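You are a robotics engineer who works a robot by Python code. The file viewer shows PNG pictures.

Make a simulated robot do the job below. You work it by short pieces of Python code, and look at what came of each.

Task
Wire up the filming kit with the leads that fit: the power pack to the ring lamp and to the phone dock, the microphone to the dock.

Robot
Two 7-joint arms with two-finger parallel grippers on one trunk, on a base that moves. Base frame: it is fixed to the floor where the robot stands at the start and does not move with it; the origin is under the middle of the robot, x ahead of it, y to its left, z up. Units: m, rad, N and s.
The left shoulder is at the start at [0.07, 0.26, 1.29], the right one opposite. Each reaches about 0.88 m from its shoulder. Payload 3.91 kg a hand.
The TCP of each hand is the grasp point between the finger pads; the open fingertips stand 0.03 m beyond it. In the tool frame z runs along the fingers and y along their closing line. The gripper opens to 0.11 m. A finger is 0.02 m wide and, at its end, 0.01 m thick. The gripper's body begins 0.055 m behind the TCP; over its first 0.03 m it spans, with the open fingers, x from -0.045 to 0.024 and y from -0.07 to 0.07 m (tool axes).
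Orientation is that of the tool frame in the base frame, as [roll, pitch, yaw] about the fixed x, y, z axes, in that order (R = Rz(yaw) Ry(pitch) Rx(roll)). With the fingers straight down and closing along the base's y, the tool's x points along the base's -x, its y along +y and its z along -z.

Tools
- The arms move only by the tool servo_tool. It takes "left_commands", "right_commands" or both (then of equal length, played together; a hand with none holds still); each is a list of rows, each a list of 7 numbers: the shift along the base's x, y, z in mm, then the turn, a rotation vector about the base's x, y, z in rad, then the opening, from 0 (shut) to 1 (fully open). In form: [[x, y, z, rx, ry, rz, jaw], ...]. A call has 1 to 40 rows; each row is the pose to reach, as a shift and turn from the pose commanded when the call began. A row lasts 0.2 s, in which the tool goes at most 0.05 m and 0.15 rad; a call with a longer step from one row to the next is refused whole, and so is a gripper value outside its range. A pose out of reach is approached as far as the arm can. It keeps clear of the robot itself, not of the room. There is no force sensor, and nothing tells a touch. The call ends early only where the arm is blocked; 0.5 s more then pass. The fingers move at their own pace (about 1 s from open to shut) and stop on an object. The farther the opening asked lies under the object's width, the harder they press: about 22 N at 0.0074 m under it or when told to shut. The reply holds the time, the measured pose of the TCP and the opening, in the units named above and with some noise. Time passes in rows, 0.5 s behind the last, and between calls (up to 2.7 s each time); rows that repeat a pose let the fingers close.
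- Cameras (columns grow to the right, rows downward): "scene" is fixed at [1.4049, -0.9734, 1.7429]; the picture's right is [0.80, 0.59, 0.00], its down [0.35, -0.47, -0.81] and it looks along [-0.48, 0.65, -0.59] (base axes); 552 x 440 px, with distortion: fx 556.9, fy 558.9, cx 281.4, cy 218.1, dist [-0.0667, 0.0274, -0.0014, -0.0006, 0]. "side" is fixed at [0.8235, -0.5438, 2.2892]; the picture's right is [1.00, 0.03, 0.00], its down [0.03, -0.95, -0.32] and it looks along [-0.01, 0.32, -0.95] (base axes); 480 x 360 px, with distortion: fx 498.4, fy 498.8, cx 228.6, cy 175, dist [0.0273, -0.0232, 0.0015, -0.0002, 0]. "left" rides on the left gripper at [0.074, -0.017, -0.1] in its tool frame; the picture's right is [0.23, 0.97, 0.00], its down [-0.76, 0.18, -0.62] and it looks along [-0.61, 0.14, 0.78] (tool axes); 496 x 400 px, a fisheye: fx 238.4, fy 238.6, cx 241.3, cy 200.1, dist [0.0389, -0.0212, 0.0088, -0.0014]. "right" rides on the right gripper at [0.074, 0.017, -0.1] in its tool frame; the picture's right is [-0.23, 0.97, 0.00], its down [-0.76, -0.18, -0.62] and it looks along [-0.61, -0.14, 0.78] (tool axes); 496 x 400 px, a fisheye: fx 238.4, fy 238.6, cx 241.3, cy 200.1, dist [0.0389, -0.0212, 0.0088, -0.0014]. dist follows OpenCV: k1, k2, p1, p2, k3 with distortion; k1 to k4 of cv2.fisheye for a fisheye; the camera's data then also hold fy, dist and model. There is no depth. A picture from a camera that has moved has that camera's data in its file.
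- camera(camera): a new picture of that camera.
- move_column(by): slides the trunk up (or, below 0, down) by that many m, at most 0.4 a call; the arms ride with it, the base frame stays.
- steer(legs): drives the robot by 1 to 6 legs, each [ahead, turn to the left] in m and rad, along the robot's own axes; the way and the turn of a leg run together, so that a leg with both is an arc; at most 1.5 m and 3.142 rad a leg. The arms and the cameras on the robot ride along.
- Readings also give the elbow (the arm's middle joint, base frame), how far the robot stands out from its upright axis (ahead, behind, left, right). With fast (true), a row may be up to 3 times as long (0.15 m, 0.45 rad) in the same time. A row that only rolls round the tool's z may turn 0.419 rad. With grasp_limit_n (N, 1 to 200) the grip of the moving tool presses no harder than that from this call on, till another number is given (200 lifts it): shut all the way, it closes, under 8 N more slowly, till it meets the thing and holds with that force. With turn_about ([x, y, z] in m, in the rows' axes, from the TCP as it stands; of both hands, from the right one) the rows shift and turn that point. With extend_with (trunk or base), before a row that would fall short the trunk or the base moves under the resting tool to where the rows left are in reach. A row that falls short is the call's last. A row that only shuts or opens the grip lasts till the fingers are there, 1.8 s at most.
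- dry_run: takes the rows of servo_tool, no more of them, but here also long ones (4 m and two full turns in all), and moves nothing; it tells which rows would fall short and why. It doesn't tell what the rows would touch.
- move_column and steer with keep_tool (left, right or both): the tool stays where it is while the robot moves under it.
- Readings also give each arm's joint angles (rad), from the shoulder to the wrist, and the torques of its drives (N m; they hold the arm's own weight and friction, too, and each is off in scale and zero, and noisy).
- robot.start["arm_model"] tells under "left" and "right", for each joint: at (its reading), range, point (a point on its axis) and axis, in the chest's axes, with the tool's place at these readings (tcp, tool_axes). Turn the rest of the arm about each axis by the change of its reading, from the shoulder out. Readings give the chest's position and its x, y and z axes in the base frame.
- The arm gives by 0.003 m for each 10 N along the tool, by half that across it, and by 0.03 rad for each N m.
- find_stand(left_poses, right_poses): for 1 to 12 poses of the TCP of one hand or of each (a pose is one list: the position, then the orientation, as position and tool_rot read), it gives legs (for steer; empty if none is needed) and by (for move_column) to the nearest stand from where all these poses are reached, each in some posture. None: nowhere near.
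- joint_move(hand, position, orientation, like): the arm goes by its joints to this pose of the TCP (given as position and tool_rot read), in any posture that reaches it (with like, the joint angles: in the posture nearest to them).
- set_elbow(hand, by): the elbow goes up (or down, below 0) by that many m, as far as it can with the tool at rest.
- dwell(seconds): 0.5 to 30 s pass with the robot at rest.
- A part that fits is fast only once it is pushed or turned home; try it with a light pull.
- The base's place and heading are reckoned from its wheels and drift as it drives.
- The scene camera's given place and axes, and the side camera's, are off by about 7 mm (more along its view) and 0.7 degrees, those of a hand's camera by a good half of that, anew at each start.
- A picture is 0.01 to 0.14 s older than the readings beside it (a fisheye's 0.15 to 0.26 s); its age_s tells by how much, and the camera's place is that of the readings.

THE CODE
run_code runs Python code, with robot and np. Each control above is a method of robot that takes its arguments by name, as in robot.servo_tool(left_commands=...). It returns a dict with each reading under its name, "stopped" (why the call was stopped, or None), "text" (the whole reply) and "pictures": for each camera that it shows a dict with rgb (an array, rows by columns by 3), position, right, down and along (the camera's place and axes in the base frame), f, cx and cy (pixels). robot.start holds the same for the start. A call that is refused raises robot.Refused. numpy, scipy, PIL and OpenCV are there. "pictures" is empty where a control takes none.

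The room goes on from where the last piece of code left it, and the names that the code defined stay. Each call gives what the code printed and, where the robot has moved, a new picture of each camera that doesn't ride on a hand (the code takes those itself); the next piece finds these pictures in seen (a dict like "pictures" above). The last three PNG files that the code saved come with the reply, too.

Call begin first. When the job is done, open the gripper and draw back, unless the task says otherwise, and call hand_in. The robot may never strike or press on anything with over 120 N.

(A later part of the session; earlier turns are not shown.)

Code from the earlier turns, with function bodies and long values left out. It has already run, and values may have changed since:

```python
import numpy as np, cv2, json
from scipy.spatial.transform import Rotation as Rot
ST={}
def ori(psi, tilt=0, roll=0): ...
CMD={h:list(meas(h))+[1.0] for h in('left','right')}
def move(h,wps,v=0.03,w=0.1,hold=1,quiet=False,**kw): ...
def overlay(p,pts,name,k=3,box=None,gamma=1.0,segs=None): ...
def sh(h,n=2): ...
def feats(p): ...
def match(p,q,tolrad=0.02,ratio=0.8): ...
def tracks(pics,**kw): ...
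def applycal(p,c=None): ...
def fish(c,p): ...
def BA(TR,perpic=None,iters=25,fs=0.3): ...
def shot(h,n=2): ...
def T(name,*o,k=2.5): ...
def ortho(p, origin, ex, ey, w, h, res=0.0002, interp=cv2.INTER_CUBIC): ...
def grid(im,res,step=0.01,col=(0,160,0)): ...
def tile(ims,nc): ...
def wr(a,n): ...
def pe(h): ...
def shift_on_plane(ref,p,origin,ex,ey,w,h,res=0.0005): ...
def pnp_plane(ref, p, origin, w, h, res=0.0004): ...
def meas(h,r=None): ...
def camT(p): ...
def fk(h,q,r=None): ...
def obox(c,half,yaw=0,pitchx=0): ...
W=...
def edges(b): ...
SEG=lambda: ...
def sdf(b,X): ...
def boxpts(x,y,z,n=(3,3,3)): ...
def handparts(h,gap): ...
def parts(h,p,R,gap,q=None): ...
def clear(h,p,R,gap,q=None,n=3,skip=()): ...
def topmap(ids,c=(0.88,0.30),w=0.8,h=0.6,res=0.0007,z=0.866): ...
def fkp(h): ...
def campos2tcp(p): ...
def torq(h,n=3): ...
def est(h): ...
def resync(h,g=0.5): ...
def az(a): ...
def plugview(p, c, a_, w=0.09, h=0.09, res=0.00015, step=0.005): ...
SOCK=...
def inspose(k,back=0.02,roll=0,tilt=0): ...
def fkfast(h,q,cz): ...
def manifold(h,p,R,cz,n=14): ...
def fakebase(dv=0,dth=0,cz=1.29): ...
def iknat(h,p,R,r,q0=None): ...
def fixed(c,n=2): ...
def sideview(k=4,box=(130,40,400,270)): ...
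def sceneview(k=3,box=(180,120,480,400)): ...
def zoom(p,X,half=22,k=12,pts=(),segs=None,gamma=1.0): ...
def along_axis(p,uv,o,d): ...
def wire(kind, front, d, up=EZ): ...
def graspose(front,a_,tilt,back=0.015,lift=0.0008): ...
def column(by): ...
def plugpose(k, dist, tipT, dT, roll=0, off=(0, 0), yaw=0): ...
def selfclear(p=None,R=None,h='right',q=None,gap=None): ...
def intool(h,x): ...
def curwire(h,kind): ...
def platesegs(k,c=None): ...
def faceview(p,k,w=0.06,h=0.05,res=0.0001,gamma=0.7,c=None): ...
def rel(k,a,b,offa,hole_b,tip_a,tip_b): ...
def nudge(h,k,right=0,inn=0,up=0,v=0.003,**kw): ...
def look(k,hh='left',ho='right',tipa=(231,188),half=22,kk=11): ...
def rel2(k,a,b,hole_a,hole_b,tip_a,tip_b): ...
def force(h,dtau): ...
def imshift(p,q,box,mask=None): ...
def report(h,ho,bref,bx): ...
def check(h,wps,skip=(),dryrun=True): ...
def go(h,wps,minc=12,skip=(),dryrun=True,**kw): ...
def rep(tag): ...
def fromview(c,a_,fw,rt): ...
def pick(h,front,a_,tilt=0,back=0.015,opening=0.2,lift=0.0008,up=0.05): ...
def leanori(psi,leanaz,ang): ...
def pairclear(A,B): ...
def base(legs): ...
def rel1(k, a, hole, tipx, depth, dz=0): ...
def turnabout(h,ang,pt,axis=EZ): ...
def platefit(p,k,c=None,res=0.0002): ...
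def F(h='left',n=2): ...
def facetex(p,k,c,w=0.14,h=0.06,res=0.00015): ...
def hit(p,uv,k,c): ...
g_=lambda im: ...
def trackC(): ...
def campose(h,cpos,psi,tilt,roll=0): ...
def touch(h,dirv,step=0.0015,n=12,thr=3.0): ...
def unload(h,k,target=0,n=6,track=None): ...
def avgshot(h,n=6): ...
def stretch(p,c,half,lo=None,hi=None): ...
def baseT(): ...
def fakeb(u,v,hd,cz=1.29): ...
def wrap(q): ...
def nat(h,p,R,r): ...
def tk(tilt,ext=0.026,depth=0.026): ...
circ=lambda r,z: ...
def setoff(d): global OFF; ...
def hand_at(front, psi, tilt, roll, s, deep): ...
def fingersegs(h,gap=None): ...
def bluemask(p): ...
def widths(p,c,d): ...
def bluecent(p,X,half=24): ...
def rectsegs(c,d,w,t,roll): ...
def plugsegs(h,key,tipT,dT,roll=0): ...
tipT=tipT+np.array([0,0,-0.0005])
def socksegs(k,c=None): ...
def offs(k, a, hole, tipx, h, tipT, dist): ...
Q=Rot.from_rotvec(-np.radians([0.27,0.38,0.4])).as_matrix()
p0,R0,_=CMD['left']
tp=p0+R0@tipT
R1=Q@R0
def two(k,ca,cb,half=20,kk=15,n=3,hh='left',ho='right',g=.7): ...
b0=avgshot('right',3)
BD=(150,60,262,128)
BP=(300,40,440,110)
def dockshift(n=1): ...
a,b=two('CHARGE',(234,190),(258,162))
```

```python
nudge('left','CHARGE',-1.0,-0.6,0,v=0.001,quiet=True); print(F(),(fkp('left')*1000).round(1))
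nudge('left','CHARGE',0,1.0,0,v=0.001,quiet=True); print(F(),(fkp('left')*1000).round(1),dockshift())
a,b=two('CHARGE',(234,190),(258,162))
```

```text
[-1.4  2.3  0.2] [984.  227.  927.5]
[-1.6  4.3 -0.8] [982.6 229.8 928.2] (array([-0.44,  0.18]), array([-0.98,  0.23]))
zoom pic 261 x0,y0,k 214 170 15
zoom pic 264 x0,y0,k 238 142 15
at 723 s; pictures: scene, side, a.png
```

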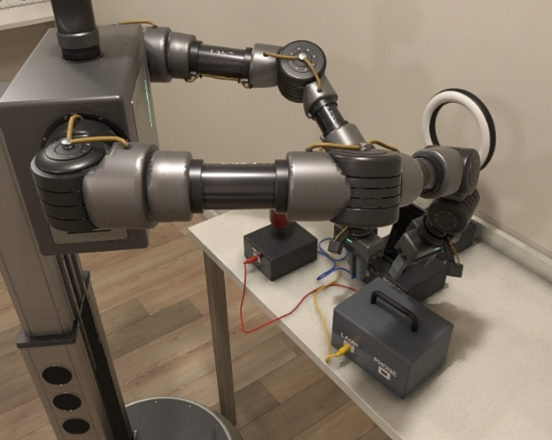

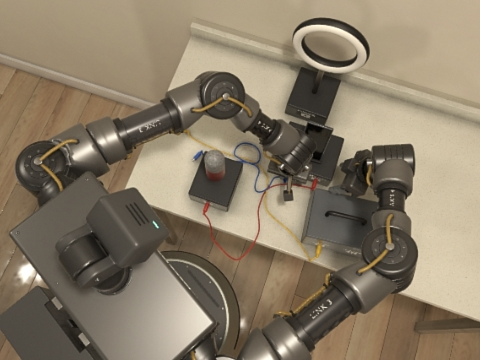

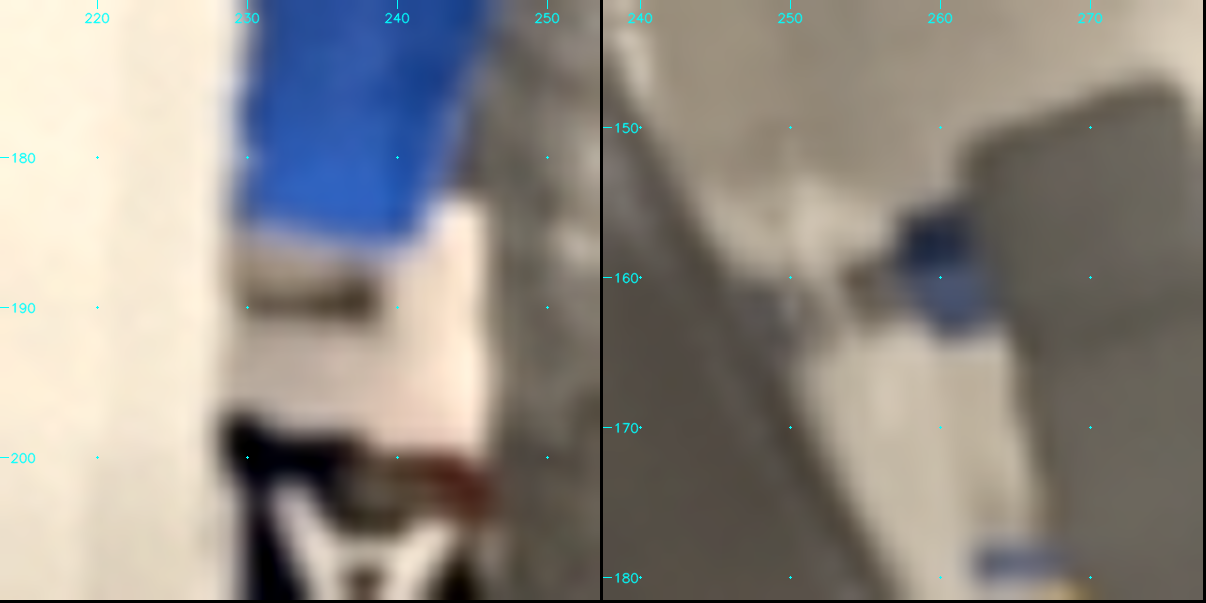

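```python
a0=a; BL=(230,192,245,214)
def depth(n=2):
    a=avgshot('left',n); return imshift(a0,a,BL)[:2].round(2)
nudge('left','CHARGE',0.5,0,0,v=0.001,quiet=True)
for i in range(3):
    nudge('left','CHARGE',0,1.0,0,v=0.001,quiet=True); f=F(); print(i,f,(fkp('left')*1000).round(1),(CMD['left'][0]*1000).round(1),depth(),dockshift())
    if f[1]>7: break
a,b=two('CHARGE',(234,190),(258,162))
```

```text
0 [-0.6  5.3  0.2] [982.9 229.3 928.3] [981.3 230.4 928.4] [ 0.12 -0.34] (array([-0.59,  0.13]), array([-1.29,  0.08]))
1 [-1.8  6.3 -0.4] [982.7 229.4 928.3] [981.3 231.4 928.4] [-0.02 -0.59] (array([-0.63,  0.27]), array([-1.44,  0.28]))
2 [-0.8  7.2  0.3] [983.  230.6 928.6] [981.3 232.4 928.4] [ 0.12 -1.33] (array([-0.78,  0.16]), array([-1.64,  0.11]))
zoom pic 276 x0,y0,k 214 170 15
zoom pic 279 x0,y0,k 238 142 15
at 728 s; pictures: scene, side, a.png
```

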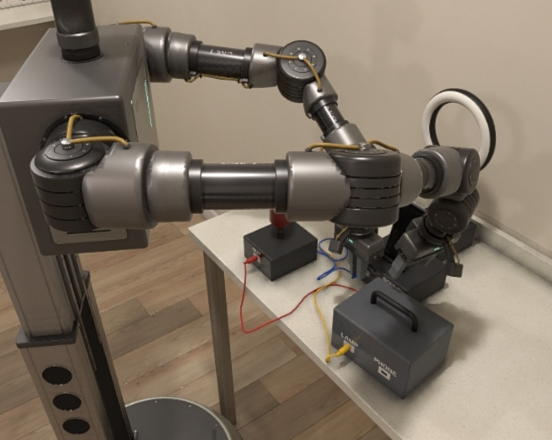

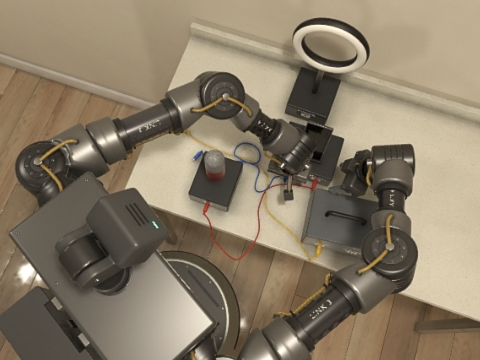

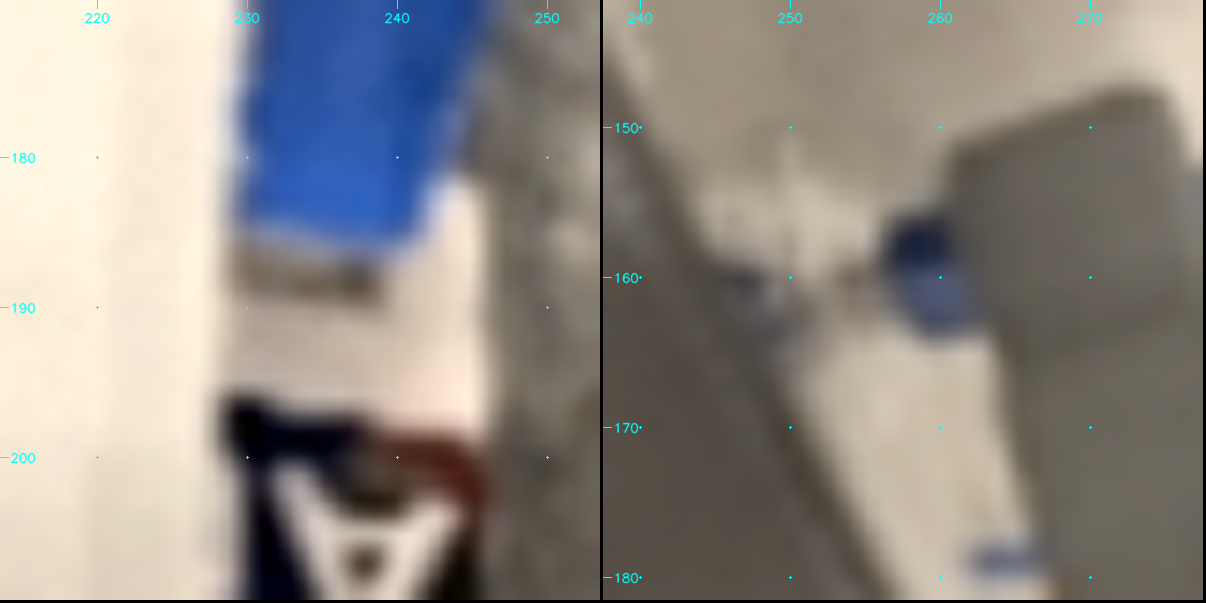

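```python
for i in range(8):
    f=F(n=1)
    nudge('left','CHARGE',float(np.clip(-f[0]*0.15,-.3,.3)),1.0,float(np.clip(-f[2]*0.1,-.2,.2)),v=0.001,quiet=True); f=F(); ds=dockshift(); slip=ds[0][0]-0.46*ds[1][0]
    print(i,f,(fkp('left')*1000).round(1),(CMD['left'][0]*1000).round(1),depth(),ds,round(slip,2))
    if f[1]>14 or slip<-0.5: break
a,b=two('CHARGE',(234,190),(258,162))
```

```text
0 [ 0.8  8.  -0.6] [981.5 230.6 928. ] [981.4 233.4 928.5] [ 0.27 -1.77] (array([-1.06,  0.22]), array([-1.94, -0.16])) -0.17
1 [ 1.   8.  -0.9] [981.5 230.8 928. ] [981.3 234.4 928.5] [ 0.29 -1.83] (array([-1.2 ,  0.43]), array([-1.94, -0.18])) -0.31
2 [ 1.3  7.8 -0.2] [981.1 231.9 927.8] [981.1 235.4 928.6] [ 0.26 -1.93] (array([-1.3 ,  0.72]), array([-1.86, -0.19])) -0.44
3 [ 1.2  7.8 -0.3] [981.1 231.9 927.8] [980.9 236.4 928.6] [ 0.25 -1.91] (array([-1.28,  0.71]), array([-1.87, -0.22])) -0.42
4 [1.3 7.8 0.4] [981.2 234.3 928.9] [980.8 237.4 928.6] [ 0.22 -2.1 ] (array([-1.45,  1.03]), array([-1.92, -0.21])) -0.57
zoom pic 297 x0,y0,k 214 170 15
zoom pic 300 x0,y0,k 238 142 15
at 739 s; pictures: scene, side, a.png
```

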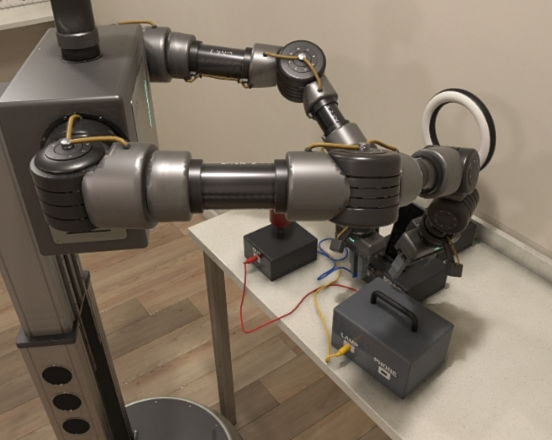

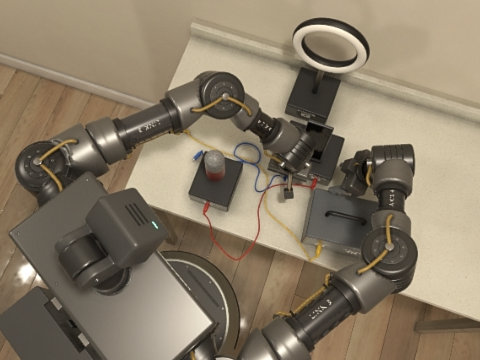

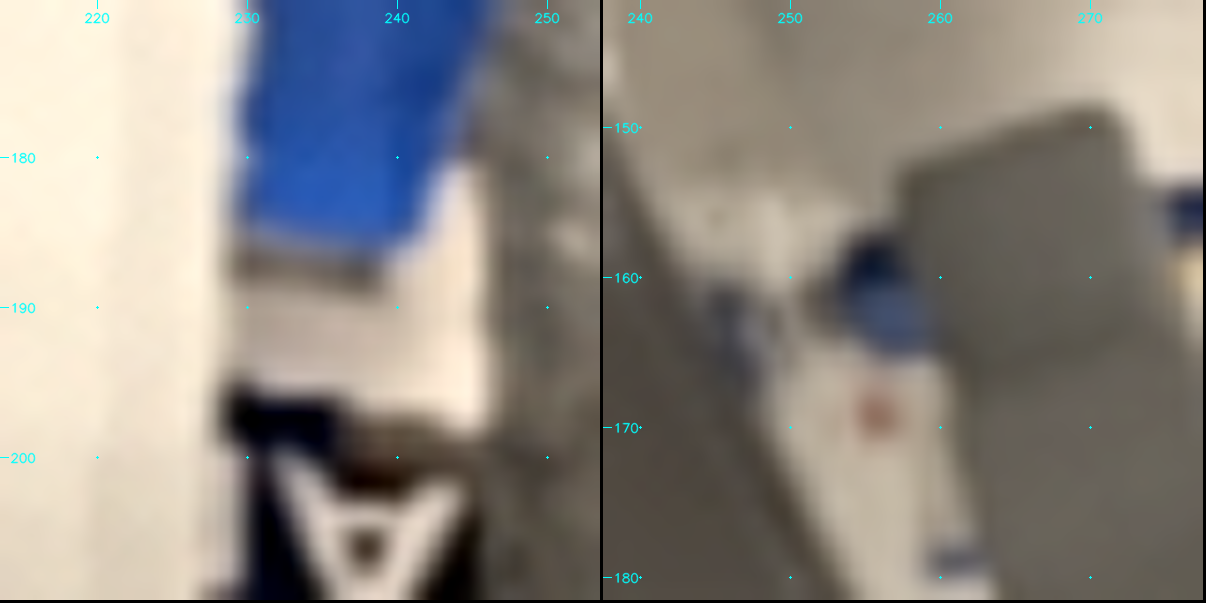

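```python
unload('left','CHARGE',0.3,n=8)
print(depth())
f=F(); nudge('left','CHARGE',float(np.clip(-f[0]*0.25,-.6,.6)),0,float(np.clip(-f[2]*0.2,-.5,.5)),v=0.001,quiet=True); print(F(),depth())
plugC_tip=est('left')+meas('left')[1]@tipT; print('tip',plugC_tip)
a1=avgshot('left',2)
move('left',[(None,None,0.2)],hold=4)
a2=avgshot('left',2); b=avgshot('right',2)
wr(tile([zoom(a1,(238,172),36,7,gamma=.7),zoom(a2,(238,172),36,7,gamma=.7),zoom(b,(262,162),24,10,gamma=.7)],3),'a.png')
```

```text
force now [ 0.6  0.6 -0.8]
[ 0.12 -1.99]
[0.6 0.7 2.8] [ 0.12 -2.06]
tip [0.9816 0.26   0.9   ]
left at [0.9813 0.233  0.9293] err mm [0.6 0.4 0.6] deg [-0.09  0.12  0.23] gap 0.0219 q [1.539, -0.138, -2.22, 1.203, -0.974, 0.112, -2.789] t 749.5
zoom pic 306 x0,y0,k 202 136 7
zoom pic 308 x0,y0,k 202 136 7
zoom pic 310 x0,y0,k 238 138 10
at 750 s; pictures: scene, side, a.png
```

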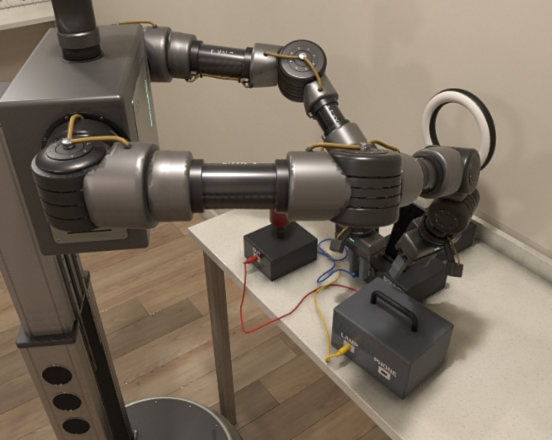

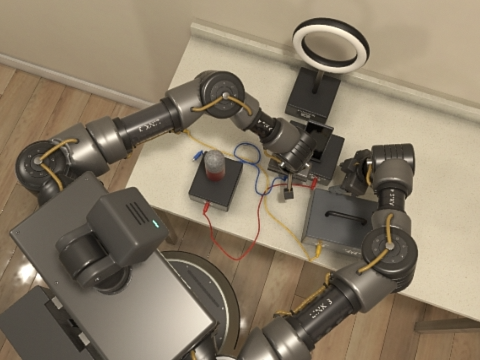

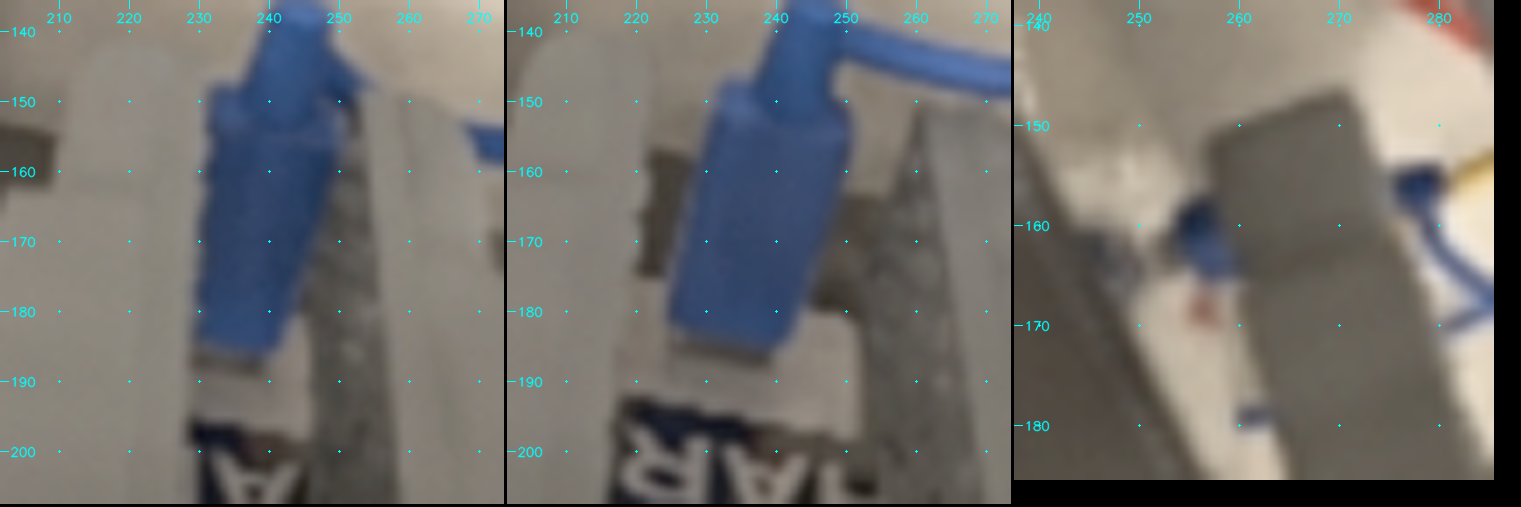

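```python
p,R,_=CMD['left']
go('left',[(p-R[:,2]*0.03,),(p-R[:,2]*0.07+[0,-0.01,0],)],v=0.01,minc=8)
a=avgshot('left',2); print(platefit(a,'CHARGE')); wr(tile([a['rgb'],zoom(a,SOCK['CHARGE'][0]-az(90)*0.015,28,7,gamma=.7)],2),'a.png')
W['dock']=(W['dock'][0]+[0,0.002,0],Rot.from_euler('z',-1.3,degrees=True).as_matrix(),W['dock'][2])
Rb=leanori(270,180,42); tipb=np.array([0.968,0.421,0.908]); pb=tipb-Rb[:,2]*0.03
wp=[([0.93,0.22,1.10],ori(110,5),0.0),([0.86,0.33,1.12],ori(170,0)),([0.85,0.39,1.08],ori(230,0,15)),(pb-Rb[:,2]*0.10+[0,0,0.02],Rb),(pb-Rb[:,2]*0.07,Rb)]
print(check('left',wp[:3])); print(check('left',wp,dryrun=False)); print(check('left',wp+[(pb,Rb)],dryrun=False))
```

```text
check [(12, 'finger', 'dock'), (32, 'body', 'pack'), (37, 'body', 'phone'), (45, 'finger', 'phone')] ikerr 0.0000 q_end [ 1.68 -0.1  -2.13  1.39 -1.06  0.13 -2.69]
   dry: every row is in reach
left at [0.9807 0.2166 0.9992] err mm [ 0.5 -0.2  0.8] deg [-0.09  0.12  0.23] gap 0.0219 q [1.679, -0.105, -2.131, 1.382, -1.058, 0.133, -2.69] t 751.5
(array([232.9071, 153.0351]), (np.float64(-1.8), np.float64(2.2)), 0.57)
zoom pic 312 x0,y0,k 206 110 7
check [(4, 'cam', 'ring'), (42, 'j6', 'ring'), (53, 'right body', 'left body'), (60, 'body', 'micbody')] ikerr 0.0000 q_end [ 1.63  0.43 -1.77  1.17 -1.28  0.34 -0.97]
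   dry: every row is in reach
4
check [(4, 'cam', 'ring'), (30, 'finger', 'lamp'), (38, 'finger', 'dock'), (42, 'j6', 'ring')] ikerr 0.0000 q_end [ 1.21  0.57 -1.46  1.2  -0.73  0.11 -0.52]
4
check [(4, 'cam', 'ring'), (13, 'finger', 'dock'), (14, 'finger', 'lamp'), (38, 'body', 'lamp')] ikerr 0.0000 q_end [ 1.16  0.39 -1.51  0.92 -0.65  0.18 -0.59]
4
at 752 s; pictures: scene, side, a.png
```

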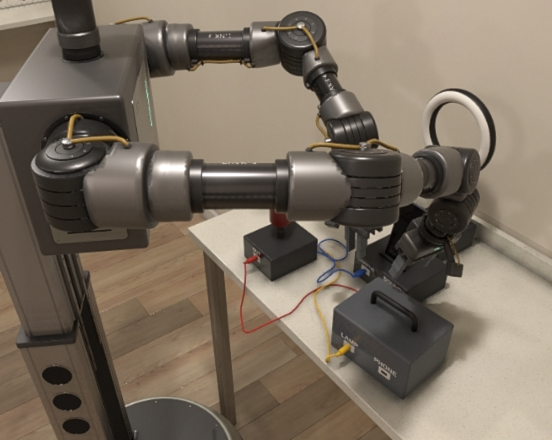

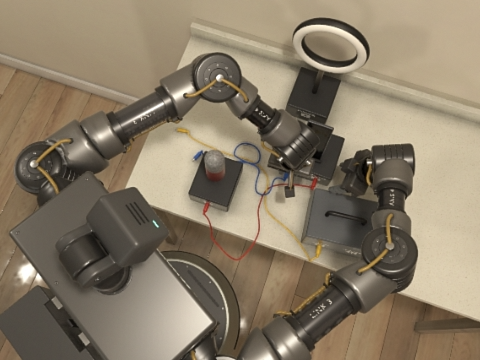

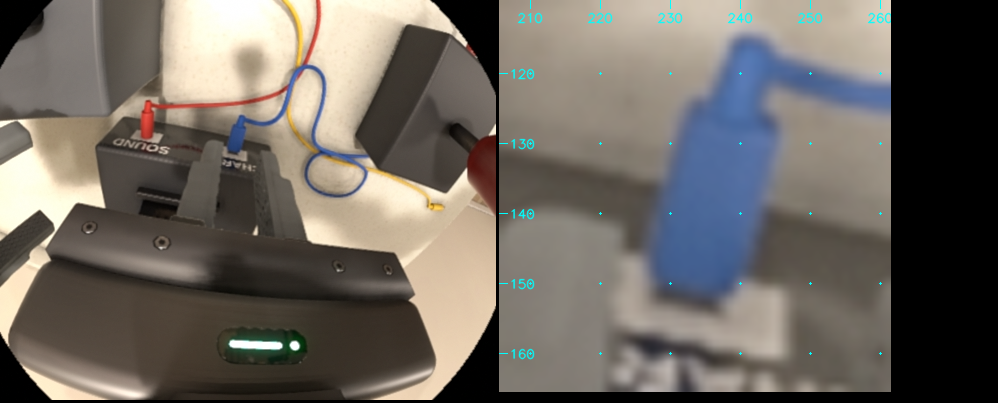

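```python
wp=[([0.93,0.22,1.11],ori(110,5),0.0),([0.84,0.31,1.14],ori(170,0)),([0.78,0.36,1.09],ori(230,0,15)),([0.82,0.405,1.01],Rb),(pb-Rb[:,2]*0.07,Rb)]
print(check('left',wp,dryrun=False))
go('left',wp[:3],v=0.025,minc=25)
go('left',wp[3:],v=0.02,minc=25)
a=sh('left'); wr(overlay(a,[],None,3,(80,0,420,250),0.7,SEG()),'a.png')
```

```text
check [(30, 'finger', 'lamp'), (38, 'finger', 'dock'), (52, 'right body', 'left body'), (55, 'body', 'ring')] ikerr 0.0000 q_end [ 1.25  0.58 -1.57  1.22 -0.65  0.14 -0.45]
30
check [(52, 'right body', 'left body'), (62, 'finger', 'dock'), (64, 'body', 'micbody'), (66, 'cam', 'ring')] ikerr 0.0000 q_end [ 1.68  0.66 -1.78  1.54 -1.25  0.29 -0.83]
   dry: every row is in reach
left at [0.7793 0.3605 1.0897] err mm [-0.7  0.5 -0.3] deg [-0.35 -0.06  0.06] gap 0.0001 q [1.74, 0.646, -1.901, 1.56, -1.159, 0.333, -0.796] t 757.5
check [(30, 'finger', 'lamp'), (38, 'finger', 'dock'), (55, 'body', 'ring'), (58, 'cam', 'ring')] ikerr 0.0000 q_end [ 1.3   0.58 -1.68  1.23 -0.58  0.17 -0.39]
   dry: every row is in reach
left at [0.9002 0.4215 0.9836] err mm [-0.9  0.5  1.3] deg [-0.   -0.32 -0.01] gap 0.0001 q [1.288, 0.576, -1.672, 1.222, -0.574, 0.171, -0.401] t 760.9
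at 761 s; pictures: scene, side, a.png
```

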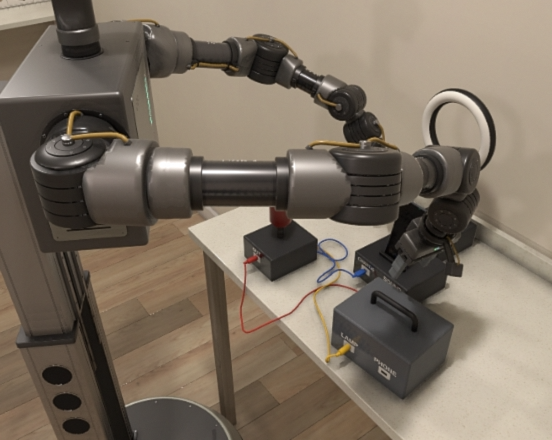

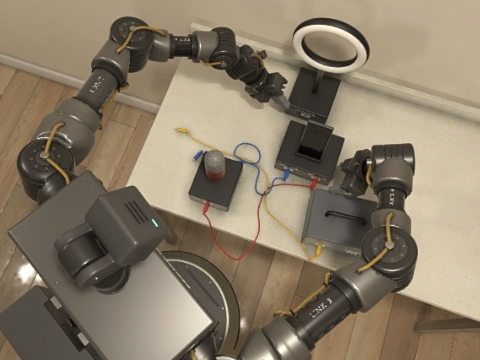

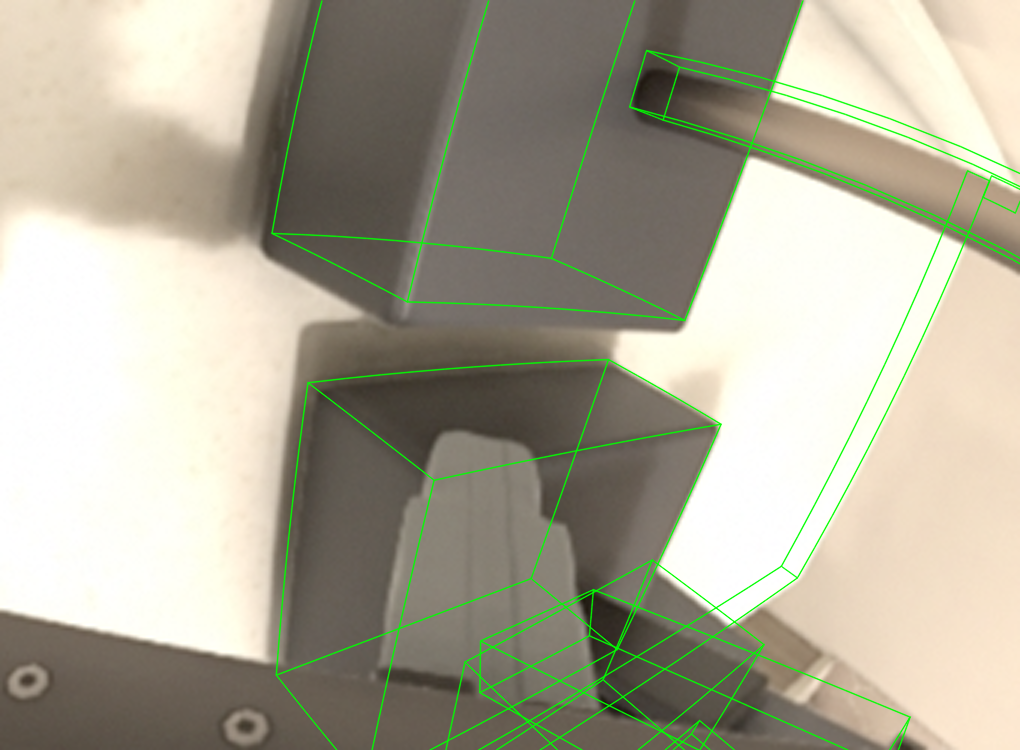

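```python
pb[1]=0.420
move('left',[(pb-Rb[:,2]*0.035,)],v=0.008,quiet=True); t0=torq('left',2)
move('left',[(pb,)],v=0.005); print(force('left',torq('left',2)-t0).round(1))
a=sh('left')
tqL=touch('left',[0,-1,0],step=0.0015,n=14,thr=2.5)
a2=sh('left'); wr(tile([overlay(p_,[],None,2,(100,0,400,250),0.7) for p_ in (a,a2)],2),'a.png')
```

```text
left at [0.948  0.4198 0.9293] err mm [ 0.  -0.2 -1. ] deg [-0.11 -0.32 -0.01] gap 0.0001 q [1.213, 0.391, -1.695, 0.949, -0.513, 0.234, -0.456] t 765.6
[ 0.4 -0.  -0.3]
touch 8 [ 0.4 -4.  -0.9] [948.5 410.3 930.2] [947.9 406.5 930.3]
at 779 s; pictures: scene, side, a.png
```

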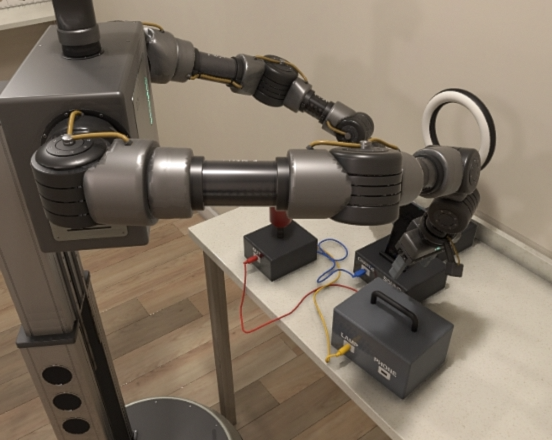

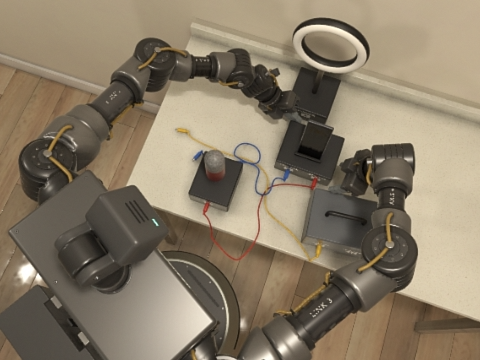

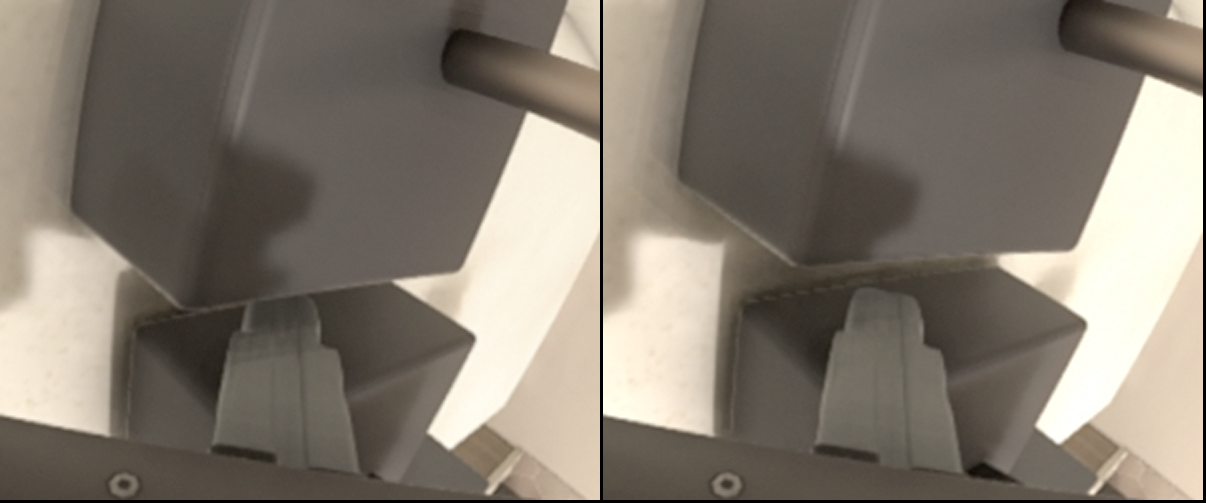

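```python
SOCK['CHARGE0']=SOCK['CHARGE']; SOCK['CHARGE']=(np.array([0.9812,0.2575,0.9015]),88.7)
tR,dR=tk(10,0.025,0.0255); print(tR,dR)
pc,Rc=plugpose('CHARGE',-0.0033,tR,dR)
wp=[([1.11,0.20,1.08],ori(160,15),0.4),([1.02,0.17,1.08],ori(120,10)),(pc+[0,-0.02,0.11],Rc,0.25),(pc-Rc[:,2]*0.05,)]
go('right',wp,v=0.02,minc=15)
b=avgshot('right',3); print(platefit(b,'CHARGE'))
c=SOCK['CHARGE'][0]-az(88.7)*0.015+[0,0,0.003]
wr(tile([b['rgb'],plugview(b,c,88.7,0.06,0.06,0.00015),zoom(b,c,25,8,gamma=.7,segs=socksegs('CHARGE'))],3),'a.png')
```

```text
[-0.0246  0.      0.0298] [-0.9848  0.      0.1736]
check [(28, 'finger', 'dock'), (40, 'finger', 'handle'), (42, 'finger', 'pack'), (52, 'finger', 'phone')] ikerr 0.0000 q_end [ 1.43 -0.   -1.78  1.35 -1.22 -0.22  2.41]
   dry: every row is in reach
right at [0.98   0.2228 0.9757] err mm [-0.4  0.1 -0.2] deg [-0.04 -0.26 -0.15] gap 0.0274 q [1.475, -0.016, -1.84, 1.36, -1.18, -0.176, 2.445] t 784.6
(array([240.8256, 154.4742]), (np.float64(-0.4), np.float64(0.4)), 0.63)
zoom pic 318 x0,y0,k 211 117 8
at 785 s; pictures: scene, side, a.png
```

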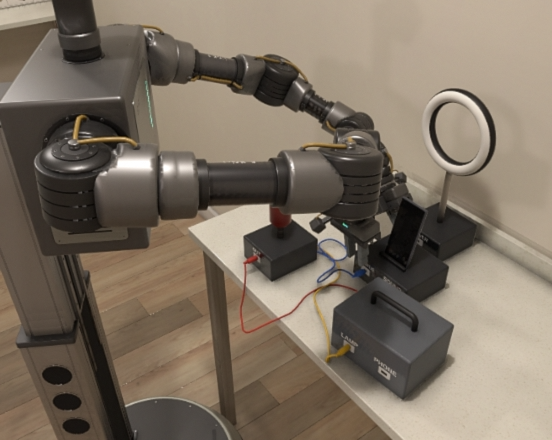

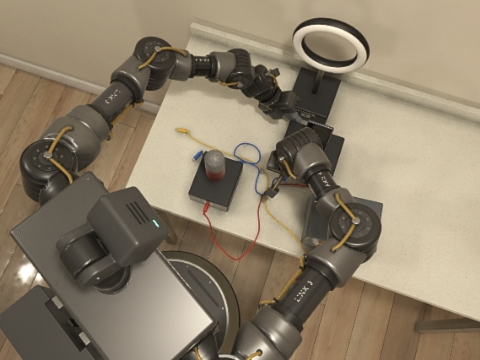

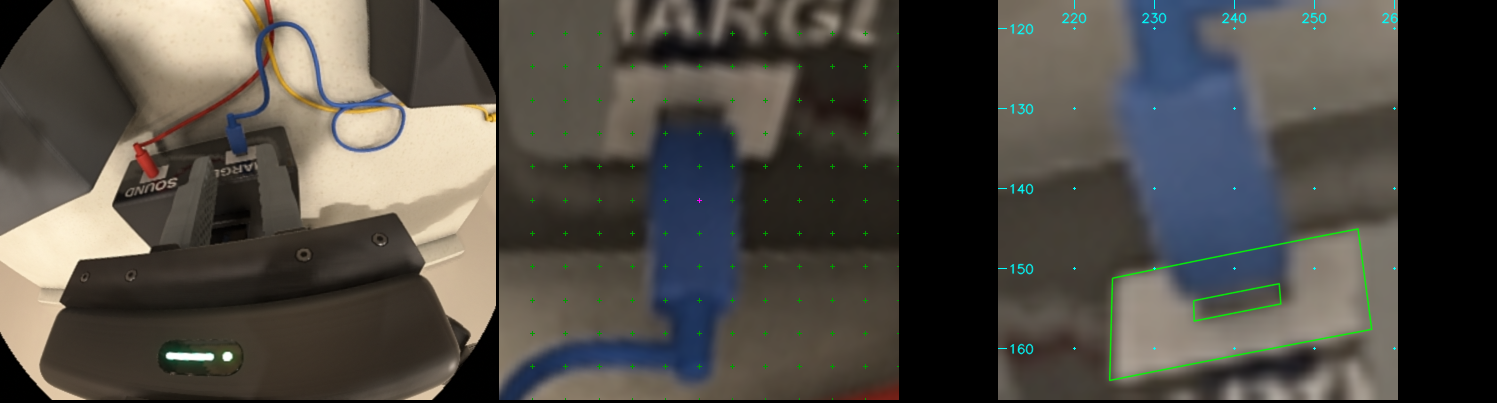

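```python
tR,dR=tk(10,0.0235,0.0255)
pc,Rc=plugpose('CHARGE',-0.0033,tR,dR,off=(-0.0005,0))
move('right',[(pc-Rc[:,2]*0.015,Rc,0.2)],v=0.008,quiet=True)
move('right',[(pc,)],v=0.004)
tq0=torq('right',3)
b=avgshot('right',3)
S=plugsegs('right','C',tR,dR)+fingersegs('right')
wr(tile([zoom(b,(244,168),40,8,gamma=.7),zoom(b,(244,168),40,8,gamma=.7,segs=S)],2),'a.png')
```

```text
right at [0.9806 0.2329 0.9272] err mm [0.4 0.  0.6] deg [-0.04 -0.26 -0.15] gap 0.0214 q [1.389, -0.052, -1.883, 1.216, -1.103, -0.194, 2.344] t 787.3
zoom pic 321 x0,y0,k 204 128 8
zoom pic 321 x0,y0,k 204 128 8
at 789 s; pictures: scene, side, a.png
```

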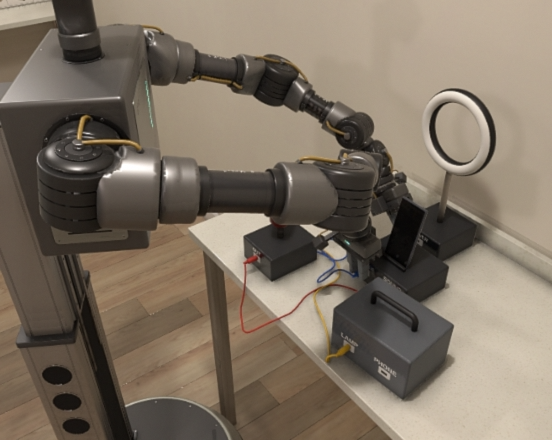

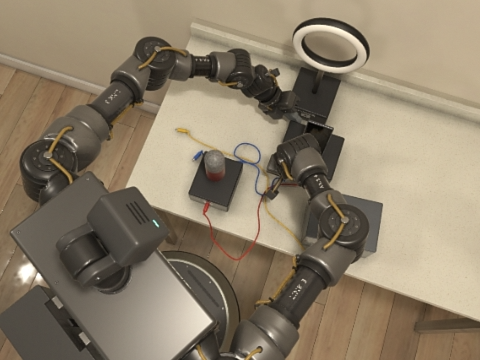

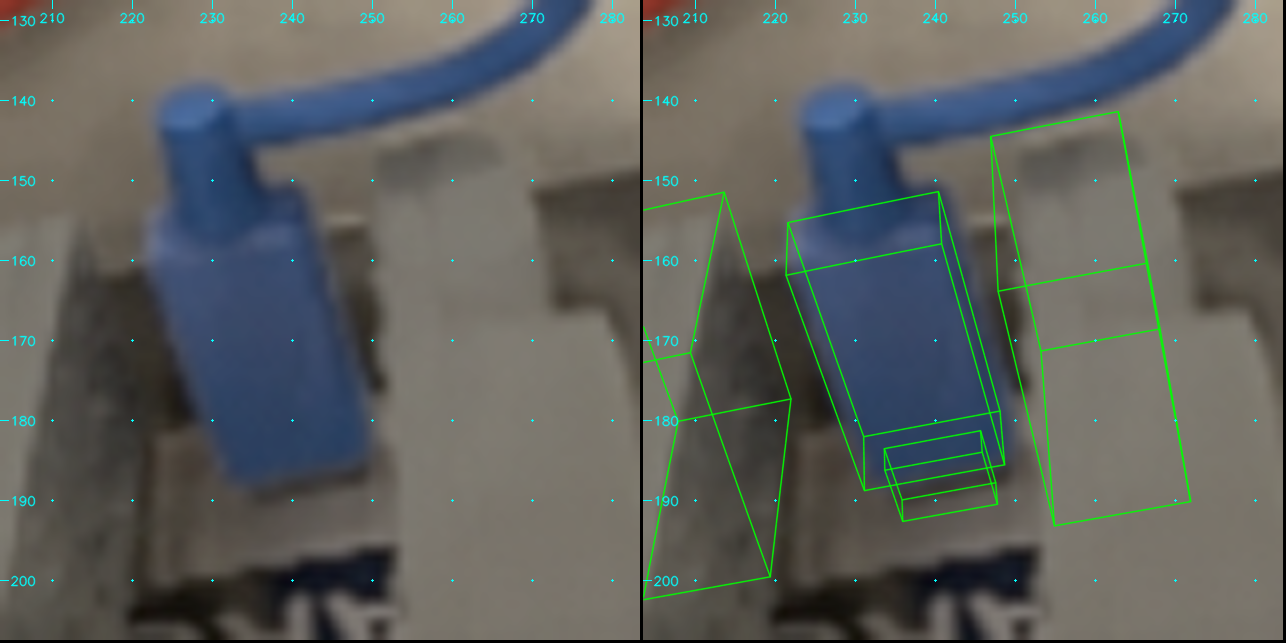

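```python
move('right',[(None,None,0.0)],hold=3)
f=F('right'); print(f)
a0=avgshot('right',3); BR=(234,191,246,212)
def depthR(n=2,box=None):
    a=avgshot('right',n); return imshift(a0,a,box or BR)[:2].round(2)
def FL():
    return force('left',np.array(ST['left_joint torques'])-tqL).round(1)
for i in range(14):
    nudge('right','CHARGE',float(np.clip(-f[0]*0.15,-.3,.3)),1.5 if f[1]<6 else 1.1,float(np.clip(-f[2]*0.1,-.2,.2)),v=0.0015,quiet=True); f=F('right')
    print(i,f,'L',FL(),(fkp('right')*1000).round(1),(CMD['right'][0]*1000).round(1),depthR())
    if f[1]>15: break
b=avgshot('right',3)
wr(tile([zoom(a0,(242,178),32,9,gamma=.7),zoom(b,(242,178),32,9,gamma=.7)],2),'a.png')
```

```text
right at [0.9805 0.2327 0.9268] err mm [ 0.4 -0.2  0.2] deg [-0.15 -0.31 -0.05] gap 0.0122 q [1.388, -0.052, -1.883, 1.216, -1.103, -0.195, 2.347] t 790.0
[-2.1  0.2 -0.6]
0 [-1.1  4.9 -1.6] L [-0.3 -4.6  0.6] [981.9 231.9 928.1] [980.5 234.4 926.7] [-0.04 -0.15]
1 [-0.3  9.7 -3.1] L [-0.  -5.8  0.6] [980.8 232.3 928.2] [980.7 235.9 926.8] [ 0.02 -0.41]
2 [-0.1  9.8 -0.5] L [ 0.  -5.4  0.3] [981.9 232.4 928.1] [980.7 237.  927. ] [-0.04 -0.49]
3 [-0.7  7.9 -2.6] L [ 0.2 -5.2  0.2] [981.8 234.8 927.9] [980.8 238.1 927.1] [-0.15 -3.29]
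4 [ 0.1  8.8 -1.2] L [ 0.4 -5.1  0. ] [982.  235.4 927.8] [980.9 239.2 927.3] [-0.14 -3.97]
5 [-0.1 10.1 -2.3] L [-0.8 -5.8  1.4] [981.3 235.6 928.1] [980.9 240.3 927.4] [-0.12 -3.99]
6 [ 1.6 14.1 -3.2] L [-0.8 -6.9  1.4] [981.5 236.8 927.2] [981.  241.4 927.6] [-0.14 -4.11]
7 [ 0.2 15.3 -2.1] L [ 0.4 -6.8  0.6] [982.6 236.5 927.1] [980.7 242.5 927.8] [-0.08 -4.14]
zoom pic 324 x0,y0,k 210 146 9
zoom pic 343 x0,y0,k 210 146 9
at 804 s; pictures: scene, side, a.png
```

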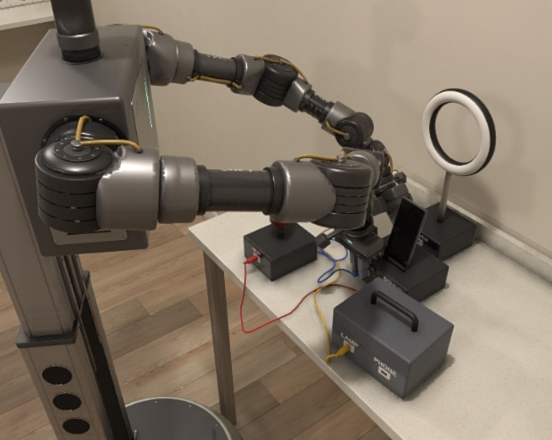

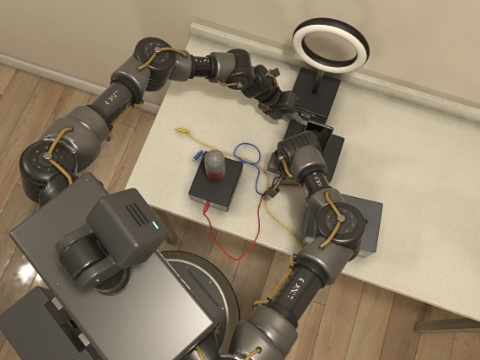

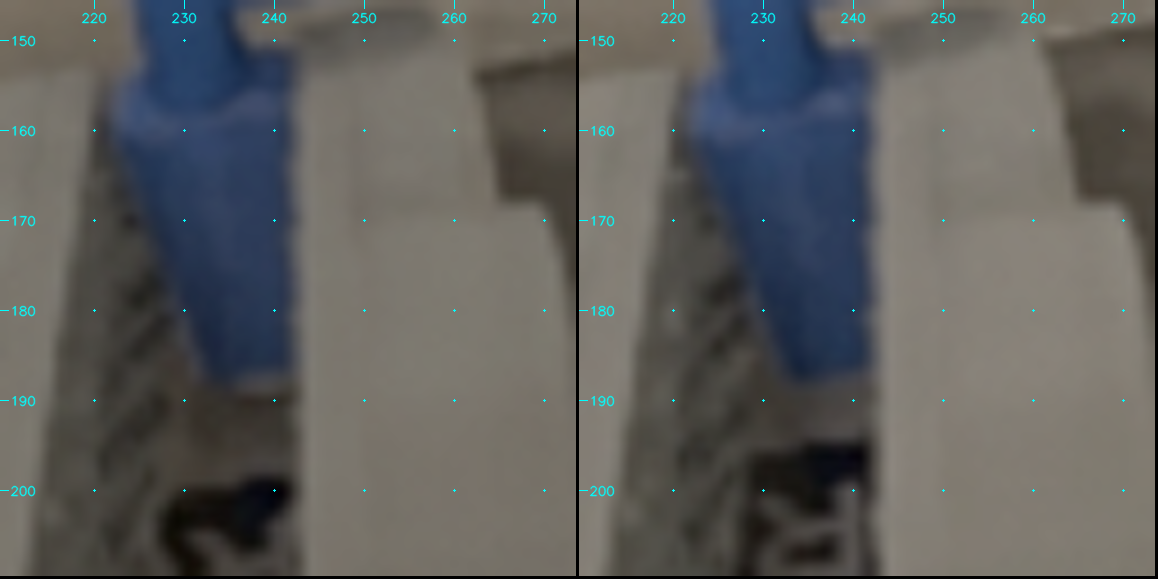

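```python
unload('right','CHARGE',0.3,n=8); print(depthR(),FL())
for i in range(3):
    nudge('right','CHARGE',0,-0.8,0,v=0.002,quiet=True); f=F('right'); print('pull',f,FL(),depthR())
    if f[1]<-3.5: break
nudge('right','CHARGE',0,5.0,0,v=0.002,quiet=True); print(F('right'),FL(),depthR())
unload('right','CHARGE',0.3,n=8); print(depthR(),FL())
move('right',[(None,None,0.22)],hold=4)
b=avgshot('right',3)
p,R,_=CMD['right']; move('right',[(p-R[:,2]*0.03,),(p-R[:,2]*0.06+[0,-0.01,0],)],v=0.01)
b2=avgshot('right',3)
wr(tile([zoom(b,(242,178),32,9,gamma=.7),zoom(b2,SOCK['CHARGE'][0]-az(90)*0.01,32,9,gamma=.7)],2),'a.png')
```

```text
force now [-1.6 -0.1  4.5]
[-0.14 -3.97] [ 1.  -2.5 -1.7]
pull [-1.2 -2.1  4.1] [ 0.1 -2.2 -0.8] [-0.07 -3.91]
pull [-1.2 -2.1  4.7] [ 0.3 -2.1 -0.6] [-0.09 -3.92]
pull [-2.2 -4.6  4.2] [ 1.2 -0.1 -1.1] [-0.08 -3.89]
[-2.5  5.9  1.2] [ 0.2 -2.4  0.5] [-0.1  -3.98]
force now [-1.4 -0.2  3.9]
[-0.11 -3.96] [-0.3 -2.  -1.2]
right at [0.9817 0.2329 0.927 ] err mm [ 1.1 -2.4 -0.8] deg [ 0.03  0.2  -0.01] gap 0.0239 q [1.382, -0.056, -1.888, 1.199, -1.089, -0.187, 2.334] t 824.1
right at [0.9803 0.214  0.9883] err mm [-0.  -0.9  1.4] deg [ 0.15  0.2  -0.01] gap 0.0239 q [1.47, 0.014, -1.799, 1.415, -1.215, -0.201, 2.468] t 825.9
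zoom pic 358 x0,y0,k 210 146 9
zoom pic 361 x0,y0,k 208 113 9
at 826 s; pictures: scene, side, a.png
```

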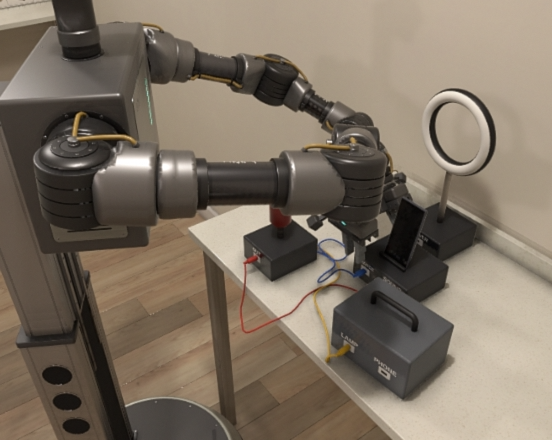

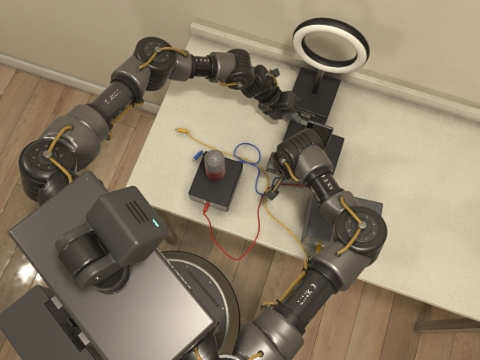

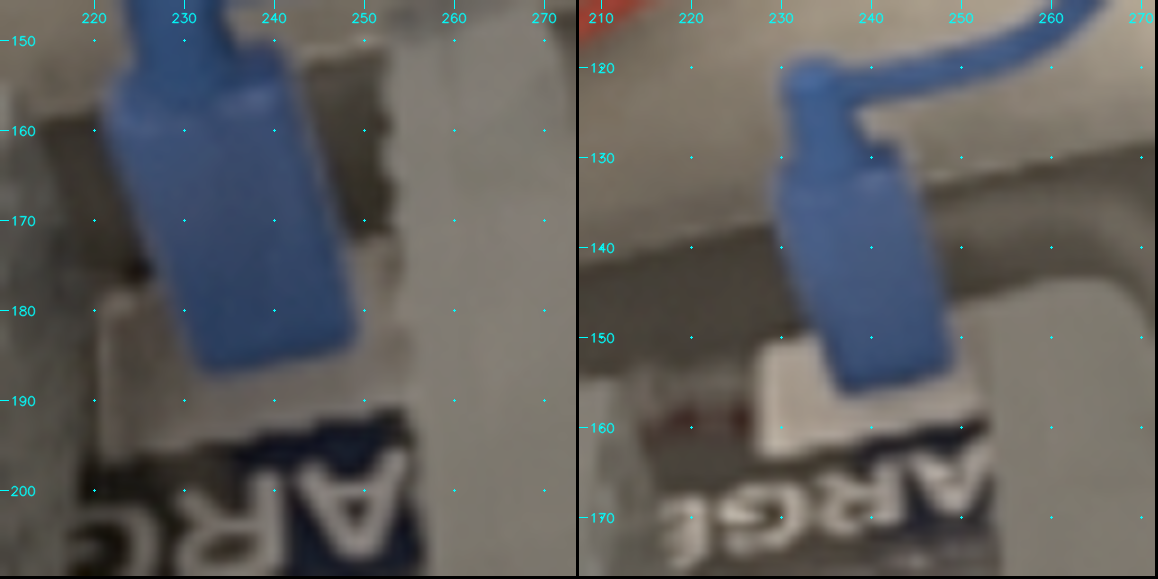

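```python
go('right',[([1.0,0.15,1.05],ori(95,10),0.9)],v=0.02)
s0=fixed('side'); b0=avgshot('right',2)
for i in range(5):
    move('left',[(CMD['left'][0]+[0,-0.0036,0],)],v=0.0015,quiet=True); torq('left',1); print(FL(),(fkp('left')*1000).round(1))
b=avgshot('right',2); a=shot('left')
wr(tile([b0['rgb'],b['rgb'],a['rgb']],3),'a.png'); wr(sideview(6,(240,70,400,220)),'b.png')
```

```text
check [(22, 'finger', 'pack'), (52, 'finger', 'handle'), (58, 'finger', 'dock'), (73, 'body', 'handle')] ikerr 0.0000 q_end [ 1.58  0.18 -1.73  1.8  -1.32 -0.18  2.58]
   dry: every row is in reach
right at [0.9991 0.1509 1.0501] err mm [-0.9  0.9  0.1] deg [-0.16  0.13 -0.08] gap 0.0995 q [1.639, 0.166, -1.82, 1.813, -1.232, -0.141, 2.601] t 828.1
[ 1.8 -5.8 -2.4] [947.  407.3 929.1]
[ 2.  -6.  -2.5] [946.8 403.7 929.7]
[ 3.  -6.5 -2.6] [945.7 400.6 929.6]
[ 2.  -6.8 -2.3] [945.5 397.3 929.7]
[ 2.6 -7.9 -2. ] [945.6 394.7 929.9]
at 836 s; pictures: scene, side, a.png, b.png
```

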